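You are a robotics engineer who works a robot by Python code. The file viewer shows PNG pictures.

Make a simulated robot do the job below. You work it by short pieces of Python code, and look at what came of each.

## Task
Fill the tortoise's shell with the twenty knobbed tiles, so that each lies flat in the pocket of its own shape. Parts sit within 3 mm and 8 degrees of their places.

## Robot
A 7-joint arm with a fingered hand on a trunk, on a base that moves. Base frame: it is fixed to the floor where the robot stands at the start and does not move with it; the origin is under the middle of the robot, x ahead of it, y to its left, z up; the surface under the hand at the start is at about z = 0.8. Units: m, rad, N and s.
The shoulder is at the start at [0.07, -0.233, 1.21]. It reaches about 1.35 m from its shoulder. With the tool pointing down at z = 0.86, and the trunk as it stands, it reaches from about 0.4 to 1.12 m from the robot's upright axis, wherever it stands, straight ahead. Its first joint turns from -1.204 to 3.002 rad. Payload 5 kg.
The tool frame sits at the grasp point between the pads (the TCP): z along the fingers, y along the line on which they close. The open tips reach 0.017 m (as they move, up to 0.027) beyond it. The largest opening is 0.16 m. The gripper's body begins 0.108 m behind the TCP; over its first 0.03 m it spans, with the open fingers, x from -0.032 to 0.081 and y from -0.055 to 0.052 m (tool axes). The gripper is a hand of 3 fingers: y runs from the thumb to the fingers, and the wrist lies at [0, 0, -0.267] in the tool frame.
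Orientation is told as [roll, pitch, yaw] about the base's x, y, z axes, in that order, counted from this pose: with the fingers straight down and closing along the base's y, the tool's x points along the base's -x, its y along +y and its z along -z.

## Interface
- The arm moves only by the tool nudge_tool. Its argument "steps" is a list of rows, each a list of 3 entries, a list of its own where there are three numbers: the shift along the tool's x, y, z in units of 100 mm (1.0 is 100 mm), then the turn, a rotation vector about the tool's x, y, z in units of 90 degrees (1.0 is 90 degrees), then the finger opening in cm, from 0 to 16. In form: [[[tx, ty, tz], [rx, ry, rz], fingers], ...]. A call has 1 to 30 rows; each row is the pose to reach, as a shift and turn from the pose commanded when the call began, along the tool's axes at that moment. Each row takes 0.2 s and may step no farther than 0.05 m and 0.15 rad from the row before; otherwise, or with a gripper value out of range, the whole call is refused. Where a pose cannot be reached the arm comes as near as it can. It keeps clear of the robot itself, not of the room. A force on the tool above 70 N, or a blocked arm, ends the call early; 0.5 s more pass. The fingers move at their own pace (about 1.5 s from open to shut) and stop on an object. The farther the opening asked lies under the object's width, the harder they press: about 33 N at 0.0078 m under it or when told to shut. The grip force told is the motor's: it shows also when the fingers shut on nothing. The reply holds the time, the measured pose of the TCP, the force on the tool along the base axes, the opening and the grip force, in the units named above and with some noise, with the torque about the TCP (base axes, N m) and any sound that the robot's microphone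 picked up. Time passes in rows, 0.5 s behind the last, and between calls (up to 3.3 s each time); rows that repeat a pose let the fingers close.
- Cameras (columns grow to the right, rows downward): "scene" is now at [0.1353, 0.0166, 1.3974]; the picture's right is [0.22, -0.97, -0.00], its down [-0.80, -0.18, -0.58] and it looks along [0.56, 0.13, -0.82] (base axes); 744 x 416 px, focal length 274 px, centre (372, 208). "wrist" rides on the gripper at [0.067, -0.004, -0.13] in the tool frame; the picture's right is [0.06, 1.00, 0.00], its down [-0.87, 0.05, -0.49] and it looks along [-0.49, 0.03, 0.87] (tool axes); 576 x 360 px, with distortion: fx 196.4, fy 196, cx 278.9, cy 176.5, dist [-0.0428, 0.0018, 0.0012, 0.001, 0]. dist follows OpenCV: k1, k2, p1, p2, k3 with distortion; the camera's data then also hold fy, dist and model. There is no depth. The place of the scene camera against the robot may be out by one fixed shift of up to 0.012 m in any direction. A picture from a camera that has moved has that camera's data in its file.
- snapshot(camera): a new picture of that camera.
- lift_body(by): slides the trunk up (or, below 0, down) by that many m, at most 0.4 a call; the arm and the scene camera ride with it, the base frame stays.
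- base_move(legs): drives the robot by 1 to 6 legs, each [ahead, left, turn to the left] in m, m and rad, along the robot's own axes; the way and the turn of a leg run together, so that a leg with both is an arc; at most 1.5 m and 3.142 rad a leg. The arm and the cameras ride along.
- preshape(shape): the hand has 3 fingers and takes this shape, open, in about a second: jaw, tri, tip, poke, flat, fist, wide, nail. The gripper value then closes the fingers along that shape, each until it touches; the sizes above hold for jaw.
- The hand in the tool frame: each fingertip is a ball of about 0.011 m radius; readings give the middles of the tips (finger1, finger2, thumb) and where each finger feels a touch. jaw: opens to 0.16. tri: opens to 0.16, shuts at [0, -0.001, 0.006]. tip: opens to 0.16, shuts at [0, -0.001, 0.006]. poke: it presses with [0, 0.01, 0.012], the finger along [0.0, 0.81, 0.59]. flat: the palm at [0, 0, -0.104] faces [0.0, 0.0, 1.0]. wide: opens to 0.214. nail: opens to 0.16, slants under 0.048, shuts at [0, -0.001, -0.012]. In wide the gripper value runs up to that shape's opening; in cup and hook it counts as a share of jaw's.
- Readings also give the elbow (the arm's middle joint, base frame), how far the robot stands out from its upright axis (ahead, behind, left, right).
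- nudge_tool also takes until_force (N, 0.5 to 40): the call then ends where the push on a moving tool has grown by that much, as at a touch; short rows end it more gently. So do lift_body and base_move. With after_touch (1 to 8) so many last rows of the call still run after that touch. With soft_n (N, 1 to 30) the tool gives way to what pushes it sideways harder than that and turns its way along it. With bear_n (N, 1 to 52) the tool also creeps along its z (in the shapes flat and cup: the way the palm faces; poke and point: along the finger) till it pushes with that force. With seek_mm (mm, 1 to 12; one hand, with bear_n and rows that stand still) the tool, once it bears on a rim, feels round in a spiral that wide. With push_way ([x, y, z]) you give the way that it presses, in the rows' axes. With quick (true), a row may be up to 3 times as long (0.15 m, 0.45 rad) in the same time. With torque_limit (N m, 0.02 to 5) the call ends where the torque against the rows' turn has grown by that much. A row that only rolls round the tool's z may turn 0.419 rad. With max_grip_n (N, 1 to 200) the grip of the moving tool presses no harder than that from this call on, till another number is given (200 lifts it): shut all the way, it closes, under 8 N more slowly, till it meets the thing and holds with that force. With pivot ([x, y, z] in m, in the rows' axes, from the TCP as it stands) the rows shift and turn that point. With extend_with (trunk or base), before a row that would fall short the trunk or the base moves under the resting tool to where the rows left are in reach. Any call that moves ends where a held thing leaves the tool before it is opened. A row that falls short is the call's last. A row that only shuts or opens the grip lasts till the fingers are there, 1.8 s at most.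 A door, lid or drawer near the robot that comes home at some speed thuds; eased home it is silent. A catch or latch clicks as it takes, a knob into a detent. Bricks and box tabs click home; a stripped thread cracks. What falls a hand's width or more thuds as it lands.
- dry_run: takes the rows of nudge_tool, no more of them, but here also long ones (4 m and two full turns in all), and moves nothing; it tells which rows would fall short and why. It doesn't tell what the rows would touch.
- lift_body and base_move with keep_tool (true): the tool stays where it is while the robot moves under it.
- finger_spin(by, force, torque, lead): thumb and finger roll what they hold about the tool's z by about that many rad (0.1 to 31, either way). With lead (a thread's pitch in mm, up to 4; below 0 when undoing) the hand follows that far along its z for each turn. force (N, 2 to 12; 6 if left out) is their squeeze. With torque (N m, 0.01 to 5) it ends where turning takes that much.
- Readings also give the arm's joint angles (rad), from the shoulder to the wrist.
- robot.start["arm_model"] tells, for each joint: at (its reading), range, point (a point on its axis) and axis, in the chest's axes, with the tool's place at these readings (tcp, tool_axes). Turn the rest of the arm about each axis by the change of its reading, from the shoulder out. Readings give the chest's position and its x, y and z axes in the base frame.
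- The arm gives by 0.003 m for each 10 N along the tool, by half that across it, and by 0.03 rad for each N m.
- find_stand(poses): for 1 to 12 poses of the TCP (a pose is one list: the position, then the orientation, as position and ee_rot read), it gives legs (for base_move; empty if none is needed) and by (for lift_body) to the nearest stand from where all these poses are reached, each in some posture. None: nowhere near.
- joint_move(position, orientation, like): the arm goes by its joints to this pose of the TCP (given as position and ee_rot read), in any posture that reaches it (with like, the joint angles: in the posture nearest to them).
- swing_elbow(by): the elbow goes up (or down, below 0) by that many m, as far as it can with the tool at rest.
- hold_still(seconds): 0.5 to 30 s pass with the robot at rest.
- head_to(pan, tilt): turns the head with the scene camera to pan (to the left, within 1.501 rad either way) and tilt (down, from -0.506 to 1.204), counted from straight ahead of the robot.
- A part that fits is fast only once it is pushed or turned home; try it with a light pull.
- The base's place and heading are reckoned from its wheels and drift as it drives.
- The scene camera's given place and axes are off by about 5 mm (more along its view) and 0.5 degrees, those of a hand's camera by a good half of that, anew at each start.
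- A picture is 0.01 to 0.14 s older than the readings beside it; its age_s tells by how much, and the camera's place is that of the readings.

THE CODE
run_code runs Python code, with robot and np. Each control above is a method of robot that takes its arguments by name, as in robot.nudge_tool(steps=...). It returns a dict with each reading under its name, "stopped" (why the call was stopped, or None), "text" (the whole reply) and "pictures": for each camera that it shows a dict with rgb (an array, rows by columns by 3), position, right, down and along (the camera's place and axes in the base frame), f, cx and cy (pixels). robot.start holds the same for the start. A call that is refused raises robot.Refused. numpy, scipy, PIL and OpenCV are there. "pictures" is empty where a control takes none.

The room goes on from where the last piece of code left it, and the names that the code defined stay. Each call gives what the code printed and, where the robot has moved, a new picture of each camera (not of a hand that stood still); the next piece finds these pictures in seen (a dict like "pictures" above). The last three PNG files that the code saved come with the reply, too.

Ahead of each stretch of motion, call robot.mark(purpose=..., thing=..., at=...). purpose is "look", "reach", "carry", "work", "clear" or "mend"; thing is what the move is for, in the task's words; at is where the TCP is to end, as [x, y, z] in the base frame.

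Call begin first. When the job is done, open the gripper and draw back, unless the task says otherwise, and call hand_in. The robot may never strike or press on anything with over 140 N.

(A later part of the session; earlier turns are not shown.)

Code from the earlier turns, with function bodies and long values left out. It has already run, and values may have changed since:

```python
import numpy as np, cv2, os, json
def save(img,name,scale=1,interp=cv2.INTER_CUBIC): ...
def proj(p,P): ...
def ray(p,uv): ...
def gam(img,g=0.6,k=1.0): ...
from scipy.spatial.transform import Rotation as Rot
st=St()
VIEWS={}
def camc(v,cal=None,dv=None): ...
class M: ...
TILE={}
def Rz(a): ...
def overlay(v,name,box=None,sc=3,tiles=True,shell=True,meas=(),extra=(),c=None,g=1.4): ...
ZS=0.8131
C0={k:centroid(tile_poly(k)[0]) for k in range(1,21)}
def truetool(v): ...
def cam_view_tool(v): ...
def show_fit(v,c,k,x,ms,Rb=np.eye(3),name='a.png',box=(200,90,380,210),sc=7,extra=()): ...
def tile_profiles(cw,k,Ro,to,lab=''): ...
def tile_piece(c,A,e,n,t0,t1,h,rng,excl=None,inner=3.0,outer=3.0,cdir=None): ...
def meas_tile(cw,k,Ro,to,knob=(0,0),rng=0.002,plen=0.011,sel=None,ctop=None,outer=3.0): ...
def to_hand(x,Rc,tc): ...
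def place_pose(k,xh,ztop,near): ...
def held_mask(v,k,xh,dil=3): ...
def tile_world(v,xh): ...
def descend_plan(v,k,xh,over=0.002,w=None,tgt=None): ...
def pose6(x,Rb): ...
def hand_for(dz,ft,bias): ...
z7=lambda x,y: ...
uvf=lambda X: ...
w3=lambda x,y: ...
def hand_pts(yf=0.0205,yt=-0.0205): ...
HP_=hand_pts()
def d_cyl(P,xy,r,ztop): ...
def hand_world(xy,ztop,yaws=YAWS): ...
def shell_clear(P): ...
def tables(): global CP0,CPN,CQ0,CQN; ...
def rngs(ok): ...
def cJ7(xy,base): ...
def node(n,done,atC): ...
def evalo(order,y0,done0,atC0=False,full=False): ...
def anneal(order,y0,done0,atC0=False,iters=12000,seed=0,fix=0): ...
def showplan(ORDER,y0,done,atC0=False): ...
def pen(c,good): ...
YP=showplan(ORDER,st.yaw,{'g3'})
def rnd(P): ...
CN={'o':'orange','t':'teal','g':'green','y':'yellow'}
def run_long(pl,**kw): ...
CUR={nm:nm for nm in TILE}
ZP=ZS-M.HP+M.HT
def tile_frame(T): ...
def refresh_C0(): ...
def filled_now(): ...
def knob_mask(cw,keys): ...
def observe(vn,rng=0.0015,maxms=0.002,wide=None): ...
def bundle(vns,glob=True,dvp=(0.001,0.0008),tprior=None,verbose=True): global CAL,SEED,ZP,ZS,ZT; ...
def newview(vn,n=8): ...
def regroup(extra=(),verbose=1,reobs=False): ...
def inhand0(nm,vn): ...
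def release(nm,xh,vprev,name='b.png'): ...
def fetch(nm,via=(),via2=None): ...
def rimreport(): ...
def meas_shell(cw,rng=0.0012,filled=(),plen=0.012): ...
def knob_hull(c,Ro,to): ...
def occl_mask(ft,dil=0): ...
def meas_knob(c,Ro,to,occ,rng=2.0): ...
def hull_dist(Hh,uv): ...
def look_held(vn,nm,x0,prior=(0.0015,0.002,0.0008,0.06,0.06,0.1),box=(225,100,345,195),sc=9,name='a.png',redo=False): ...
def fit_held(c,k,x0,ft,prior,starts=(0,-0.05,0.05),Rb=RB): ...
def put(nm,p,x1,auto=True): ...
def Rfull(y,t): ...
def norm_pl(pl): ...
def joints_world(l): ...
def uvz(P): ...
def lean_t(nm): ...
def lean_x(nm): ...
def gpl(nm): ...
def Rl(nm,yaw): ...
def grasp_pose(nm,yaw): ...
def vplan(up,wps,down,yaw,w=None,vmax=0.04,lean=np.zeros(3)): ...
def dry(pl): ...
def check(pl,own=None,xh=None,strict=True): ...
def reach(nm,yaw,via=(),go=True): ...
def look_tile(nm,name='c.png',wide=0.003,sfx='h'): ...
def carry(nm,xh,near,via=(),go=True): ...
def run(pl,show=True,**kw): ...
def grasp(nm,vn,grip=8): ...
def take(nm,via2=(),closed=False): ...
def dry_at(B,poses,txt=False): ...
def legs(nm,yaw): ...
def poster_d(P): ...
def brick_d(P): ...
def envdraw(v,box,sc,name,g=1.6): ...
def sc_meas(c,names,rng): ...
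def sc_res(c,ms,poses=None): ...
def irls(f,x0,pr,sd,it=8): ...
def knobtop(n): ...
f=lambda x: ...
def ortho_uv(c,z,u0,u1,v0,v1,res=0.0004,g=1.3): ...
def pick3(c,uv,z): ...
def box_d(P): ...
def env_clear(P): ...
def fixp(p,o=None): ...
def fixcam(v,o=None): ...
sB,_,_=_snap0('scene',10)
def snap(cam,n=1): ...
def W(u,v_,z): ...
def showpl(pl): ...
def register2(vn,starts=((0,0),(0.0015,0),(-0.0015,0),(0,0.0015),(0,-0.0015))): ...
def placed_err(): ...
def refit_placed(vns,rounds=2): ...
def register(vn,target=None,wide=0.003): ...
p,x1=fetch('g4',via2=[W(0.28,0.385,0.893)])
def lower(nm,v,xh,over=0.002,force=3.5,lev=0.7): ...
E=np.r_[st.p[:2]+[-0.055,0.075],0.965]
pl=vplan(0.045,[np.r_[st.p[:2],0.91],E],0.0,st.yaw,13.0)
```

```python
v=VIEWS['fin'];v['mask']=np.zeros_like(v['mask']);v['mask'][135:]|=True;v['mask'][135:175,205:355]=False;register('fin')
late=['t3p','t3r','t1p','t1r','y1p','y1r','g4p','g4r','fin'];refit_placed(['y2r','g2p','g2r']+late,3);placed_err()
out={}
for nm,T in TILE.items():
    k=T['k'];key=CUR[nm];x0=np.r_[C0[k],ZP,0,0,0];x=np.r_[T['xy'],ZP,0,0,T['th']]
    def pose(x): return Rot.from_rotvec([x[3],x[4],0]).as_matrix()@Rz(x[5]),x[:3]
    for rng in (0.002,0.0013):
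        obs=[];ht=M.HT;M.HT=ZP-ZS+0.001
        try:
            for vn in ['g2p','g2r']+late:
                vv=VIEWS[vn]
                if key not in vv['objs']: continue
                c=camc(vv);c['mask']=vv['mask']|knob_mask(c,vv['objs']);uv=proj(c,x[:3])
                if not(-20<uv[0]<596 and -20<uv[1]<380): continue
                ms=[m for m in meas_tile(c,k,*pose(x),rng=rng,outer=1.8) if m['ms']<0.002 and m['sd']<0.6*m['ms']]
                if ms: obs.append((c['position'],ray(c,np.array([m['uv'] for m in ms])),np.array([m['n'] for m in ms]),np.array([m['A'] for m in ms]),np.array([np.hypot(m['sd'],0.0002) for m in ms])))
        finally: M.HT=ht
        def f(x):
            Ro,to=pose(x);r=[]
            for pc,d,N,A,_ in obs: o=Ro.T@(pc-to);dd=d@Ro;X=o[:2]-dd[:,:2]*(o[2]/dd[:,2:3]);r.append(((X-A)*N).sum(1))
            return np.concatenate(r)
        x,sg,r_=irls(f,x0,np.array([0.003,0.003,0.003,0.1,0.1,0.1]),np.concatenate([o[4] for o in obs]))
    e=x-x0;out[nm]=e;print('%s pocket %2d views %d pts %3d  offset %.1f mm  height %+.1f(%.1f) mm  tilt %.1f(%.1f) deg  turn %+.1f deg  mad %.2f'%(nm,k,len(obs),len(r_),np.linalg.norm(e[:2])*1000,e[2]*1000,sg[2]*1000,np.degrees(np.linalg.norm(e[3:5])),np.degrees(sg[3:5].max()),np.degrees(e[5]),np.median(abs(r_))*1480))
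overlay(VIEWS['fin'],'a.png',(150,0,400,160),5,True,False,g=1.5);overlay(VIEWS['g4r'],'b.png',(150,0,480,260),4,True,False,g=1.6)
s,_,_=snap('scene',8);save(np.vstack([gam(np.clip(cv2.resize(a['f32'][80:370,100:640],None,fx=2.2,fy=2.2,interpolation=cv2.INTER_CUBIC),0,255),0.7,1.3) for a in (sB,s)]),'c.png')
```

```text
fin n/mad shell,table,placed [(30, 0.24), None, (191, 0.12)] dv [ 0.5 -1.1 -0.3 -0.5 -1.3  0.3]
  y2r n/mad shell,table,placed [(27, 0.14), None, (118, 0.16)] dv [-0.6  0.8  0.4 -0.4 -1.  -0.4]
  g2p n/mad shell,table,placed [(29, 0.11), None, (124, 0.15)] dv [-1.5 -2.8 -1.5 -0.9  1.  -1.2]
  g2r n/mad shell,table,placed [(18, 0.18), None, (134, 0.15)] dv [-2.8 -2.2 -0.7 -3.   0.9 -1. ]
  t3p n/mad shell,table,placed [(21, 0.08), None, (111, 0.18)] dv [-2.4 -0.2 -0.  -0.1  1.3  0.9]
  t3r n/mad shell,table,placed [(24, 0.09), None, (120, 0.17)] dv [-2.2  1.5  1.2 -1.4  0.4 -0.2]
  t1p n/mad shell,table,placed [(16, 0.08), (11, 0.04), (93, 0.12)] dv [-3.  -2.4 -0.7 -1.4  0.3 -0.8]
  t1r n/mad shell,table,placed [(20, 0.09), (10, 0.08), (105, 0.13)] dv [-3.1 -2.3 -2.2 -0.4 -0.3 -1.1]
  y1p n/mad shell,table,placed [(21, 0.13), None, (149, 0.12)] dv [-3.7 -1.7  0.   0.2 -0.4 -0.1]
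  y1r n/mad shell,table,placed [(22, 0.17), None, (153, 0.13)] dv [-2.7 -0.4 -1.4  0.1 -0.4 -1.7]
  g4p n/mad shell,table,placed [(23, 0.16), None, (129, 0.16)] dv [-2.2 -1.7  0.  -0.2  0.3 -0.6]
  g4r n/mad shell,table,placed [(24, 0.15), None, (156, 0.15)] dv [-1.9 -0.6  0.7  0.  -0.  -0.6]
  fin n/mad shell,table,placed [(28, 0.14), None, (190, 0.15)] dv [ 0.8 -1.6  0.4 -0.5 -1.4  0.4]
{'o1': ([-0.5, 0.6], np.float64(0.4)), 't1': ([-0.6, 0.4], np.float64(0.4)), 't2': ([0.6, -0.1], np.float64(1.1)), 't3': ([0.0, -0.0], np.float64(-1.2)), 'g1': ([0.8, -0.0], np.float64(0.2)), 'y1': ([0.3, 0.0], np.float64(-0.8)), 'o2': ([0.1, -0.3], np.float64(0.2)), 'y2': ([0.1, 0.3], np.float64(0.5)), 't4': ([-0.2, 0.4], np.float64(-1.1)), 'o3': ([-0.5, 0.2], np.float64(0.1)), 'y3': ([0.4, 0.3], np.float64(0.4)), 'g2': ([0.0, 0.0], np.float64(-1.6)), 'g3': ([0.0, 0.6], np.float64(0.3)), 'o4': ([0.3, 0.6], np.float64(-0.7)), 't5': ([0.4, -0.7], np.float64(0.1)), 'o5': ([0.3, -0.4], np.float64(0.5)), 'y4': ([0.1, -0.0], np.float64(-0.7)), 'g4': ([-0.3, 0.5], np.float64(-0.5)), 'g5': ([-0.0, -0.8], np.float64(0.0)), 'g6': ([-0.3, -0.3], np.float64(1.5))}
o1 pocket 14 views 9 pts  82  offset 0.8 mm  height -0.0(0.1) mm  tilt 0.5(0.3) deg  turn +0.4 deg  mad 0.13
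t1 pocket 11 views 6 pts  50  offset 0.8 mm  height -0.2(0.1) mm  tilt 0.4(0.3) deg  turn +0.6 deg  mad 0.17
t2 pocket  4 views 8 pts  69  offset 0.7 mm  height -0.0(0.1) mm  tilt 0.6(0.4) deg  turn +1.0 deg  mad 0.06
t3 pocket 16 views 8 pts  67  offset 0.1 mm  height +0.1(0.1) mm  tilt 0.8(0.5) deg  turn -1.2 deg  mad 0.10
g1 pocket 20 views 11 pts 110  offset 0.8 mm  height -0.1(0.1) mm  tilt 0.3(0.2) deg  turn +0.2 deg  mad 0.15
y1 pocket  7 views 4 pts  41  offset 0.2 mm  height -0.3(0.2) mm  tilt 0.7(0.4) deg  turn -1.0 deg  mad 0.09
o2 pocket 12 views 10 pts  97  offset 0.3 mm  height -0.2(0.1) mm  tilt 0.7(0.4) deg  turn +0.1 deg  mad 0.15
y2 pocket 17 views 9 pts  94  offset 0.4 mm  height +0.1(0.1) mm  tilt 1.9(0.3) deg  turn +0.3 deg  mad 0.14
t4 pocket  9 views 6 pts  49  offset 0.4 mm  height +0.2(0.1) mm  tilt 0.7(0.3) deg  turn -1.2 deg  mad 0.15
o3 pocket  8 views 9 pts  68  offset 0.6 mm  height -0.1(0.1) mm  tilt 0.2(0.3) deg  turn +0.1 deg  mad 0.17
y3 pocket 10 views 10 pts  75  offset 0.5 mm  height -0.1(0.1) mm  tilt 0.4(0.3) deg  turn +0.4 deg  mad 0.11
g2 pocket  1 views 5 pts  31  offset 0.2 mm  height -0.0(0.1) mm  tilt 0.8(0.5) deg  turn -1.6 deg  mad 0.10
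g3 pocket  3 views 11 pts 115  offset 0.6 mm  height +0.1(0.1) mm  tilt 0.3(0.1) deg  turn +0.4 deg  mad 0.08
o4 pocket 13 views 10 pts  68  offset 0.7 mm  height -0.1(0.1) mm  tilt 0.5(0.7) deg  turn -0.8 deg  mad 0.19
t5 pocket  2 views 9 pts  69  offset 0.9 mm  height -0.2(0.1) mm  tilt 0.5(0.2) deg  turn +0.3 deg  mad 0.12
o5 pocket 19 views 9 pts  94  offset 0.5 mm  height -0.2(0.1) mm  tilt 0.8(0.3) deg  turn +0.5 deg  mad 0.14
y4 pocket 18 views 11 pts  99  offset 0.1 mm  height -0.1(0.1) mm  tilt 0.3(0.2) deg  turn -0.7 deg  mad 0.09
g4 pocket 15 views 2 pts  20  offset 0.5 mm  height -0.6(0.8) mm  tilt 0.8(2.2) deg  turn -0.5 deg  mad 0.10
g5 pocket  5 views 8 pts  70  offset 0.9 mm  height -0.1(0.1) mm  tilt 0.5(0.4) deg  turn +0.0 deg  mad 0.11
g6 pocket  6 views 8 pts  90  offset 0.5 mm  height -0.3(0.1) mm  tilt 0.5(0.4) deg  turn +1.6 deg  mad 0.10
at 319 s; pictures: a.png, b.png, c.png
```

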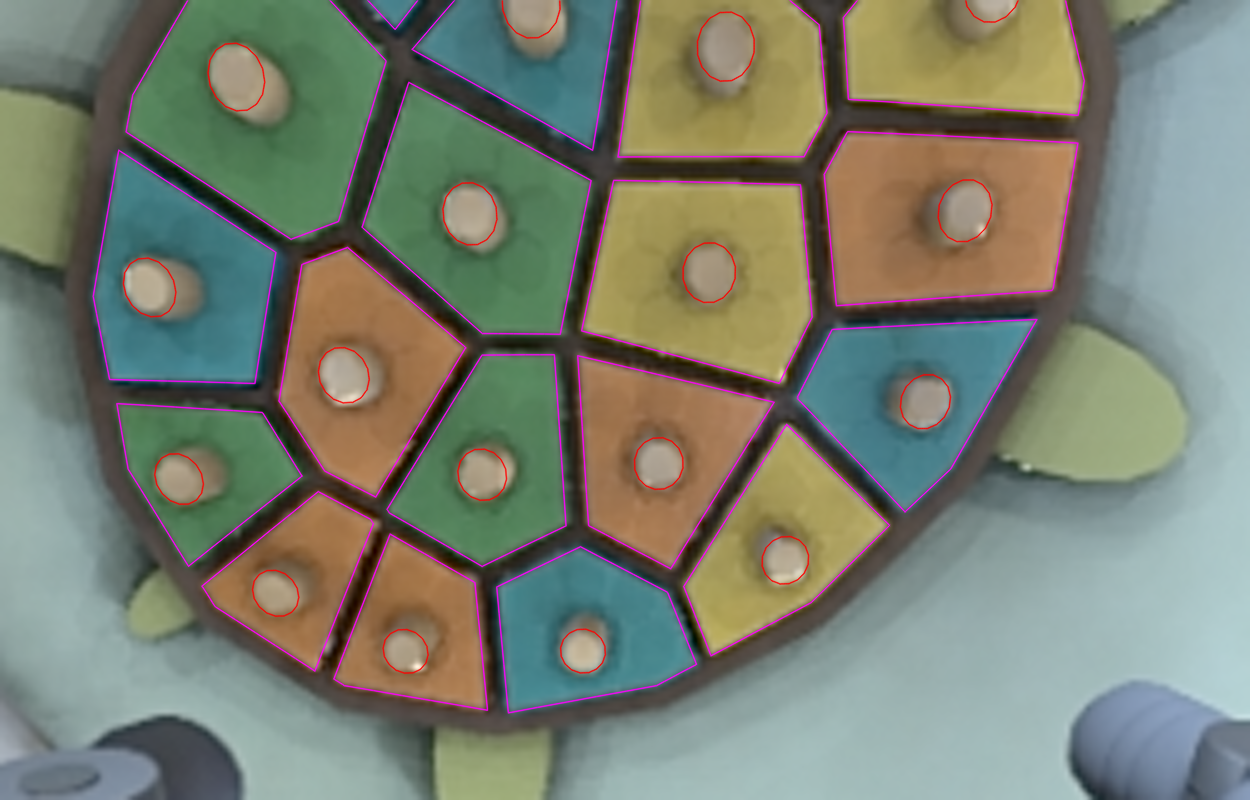

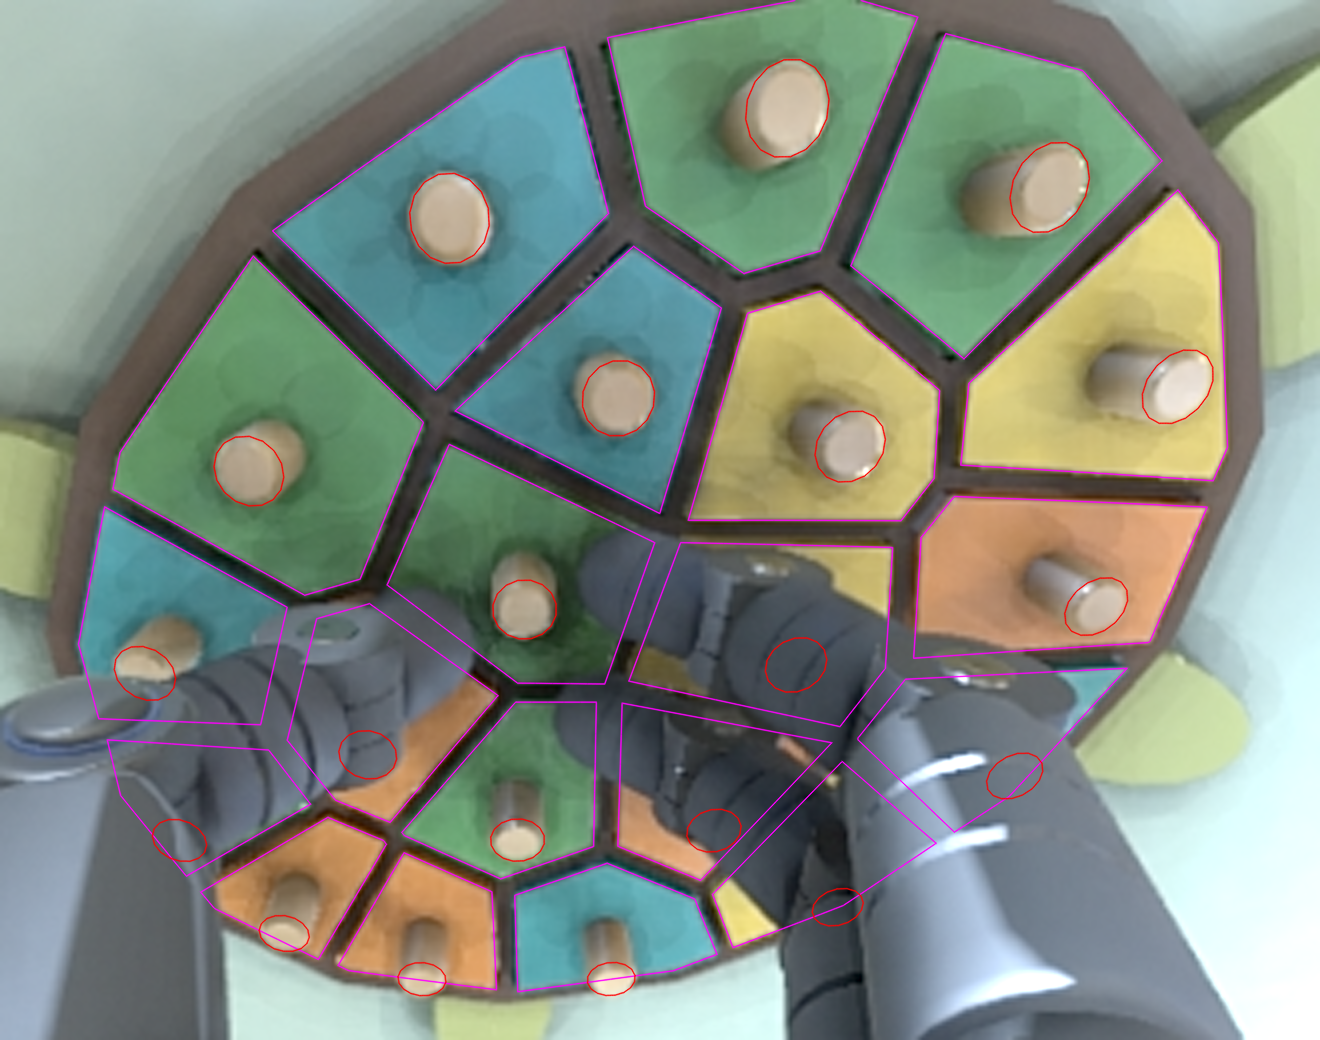

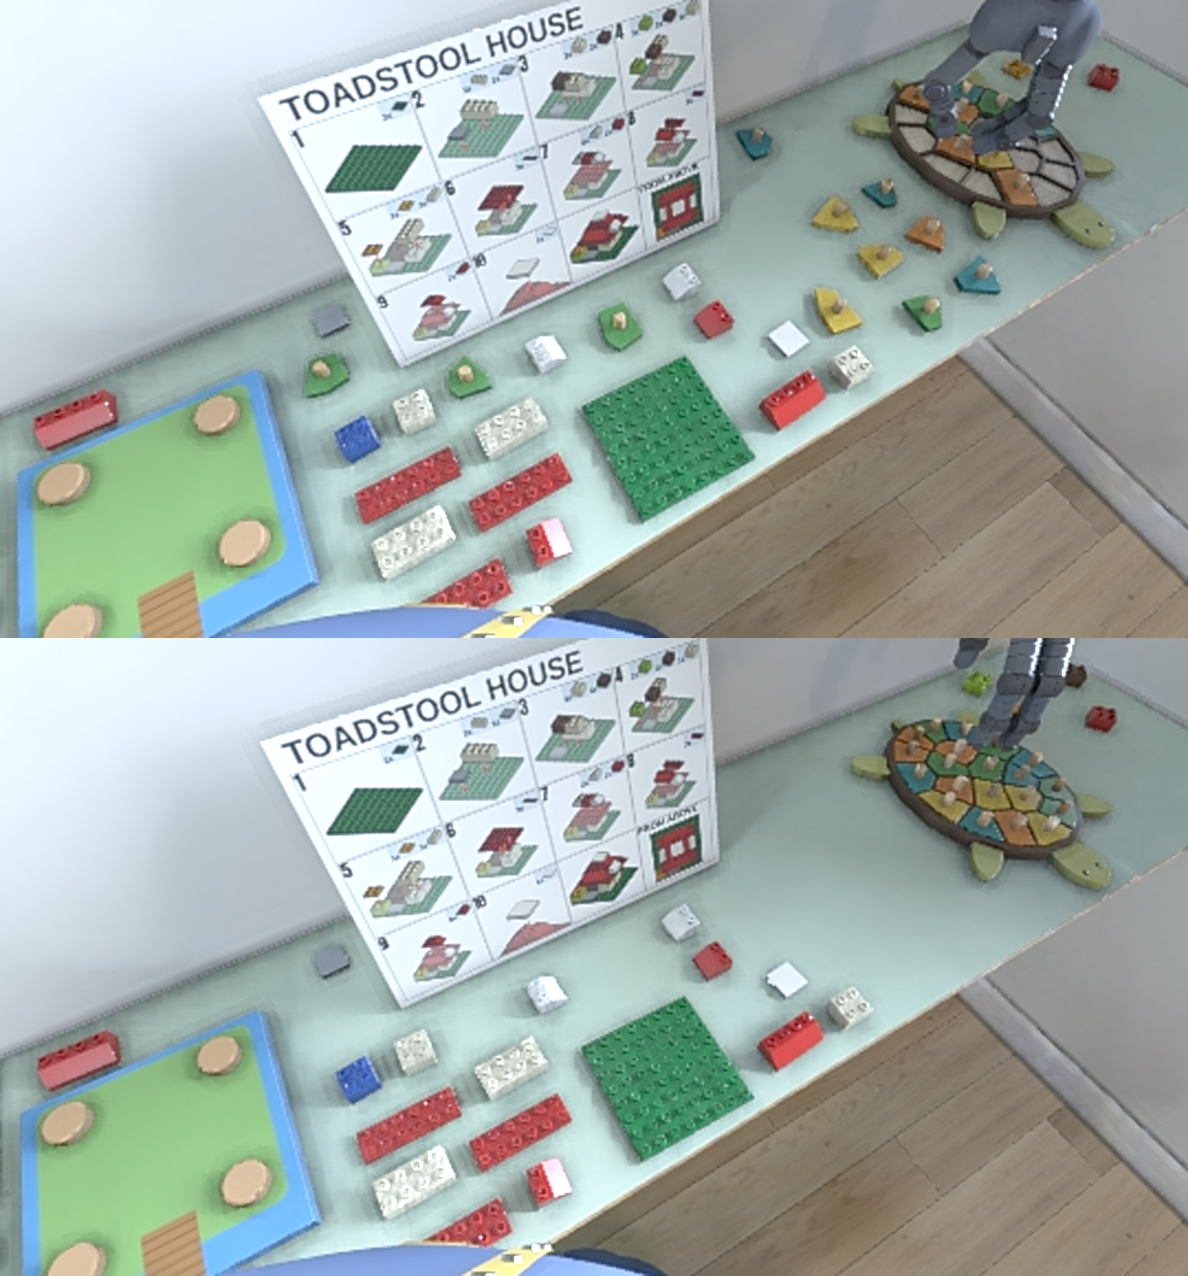

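Request:
hand_in()

```text
Handed in.
```

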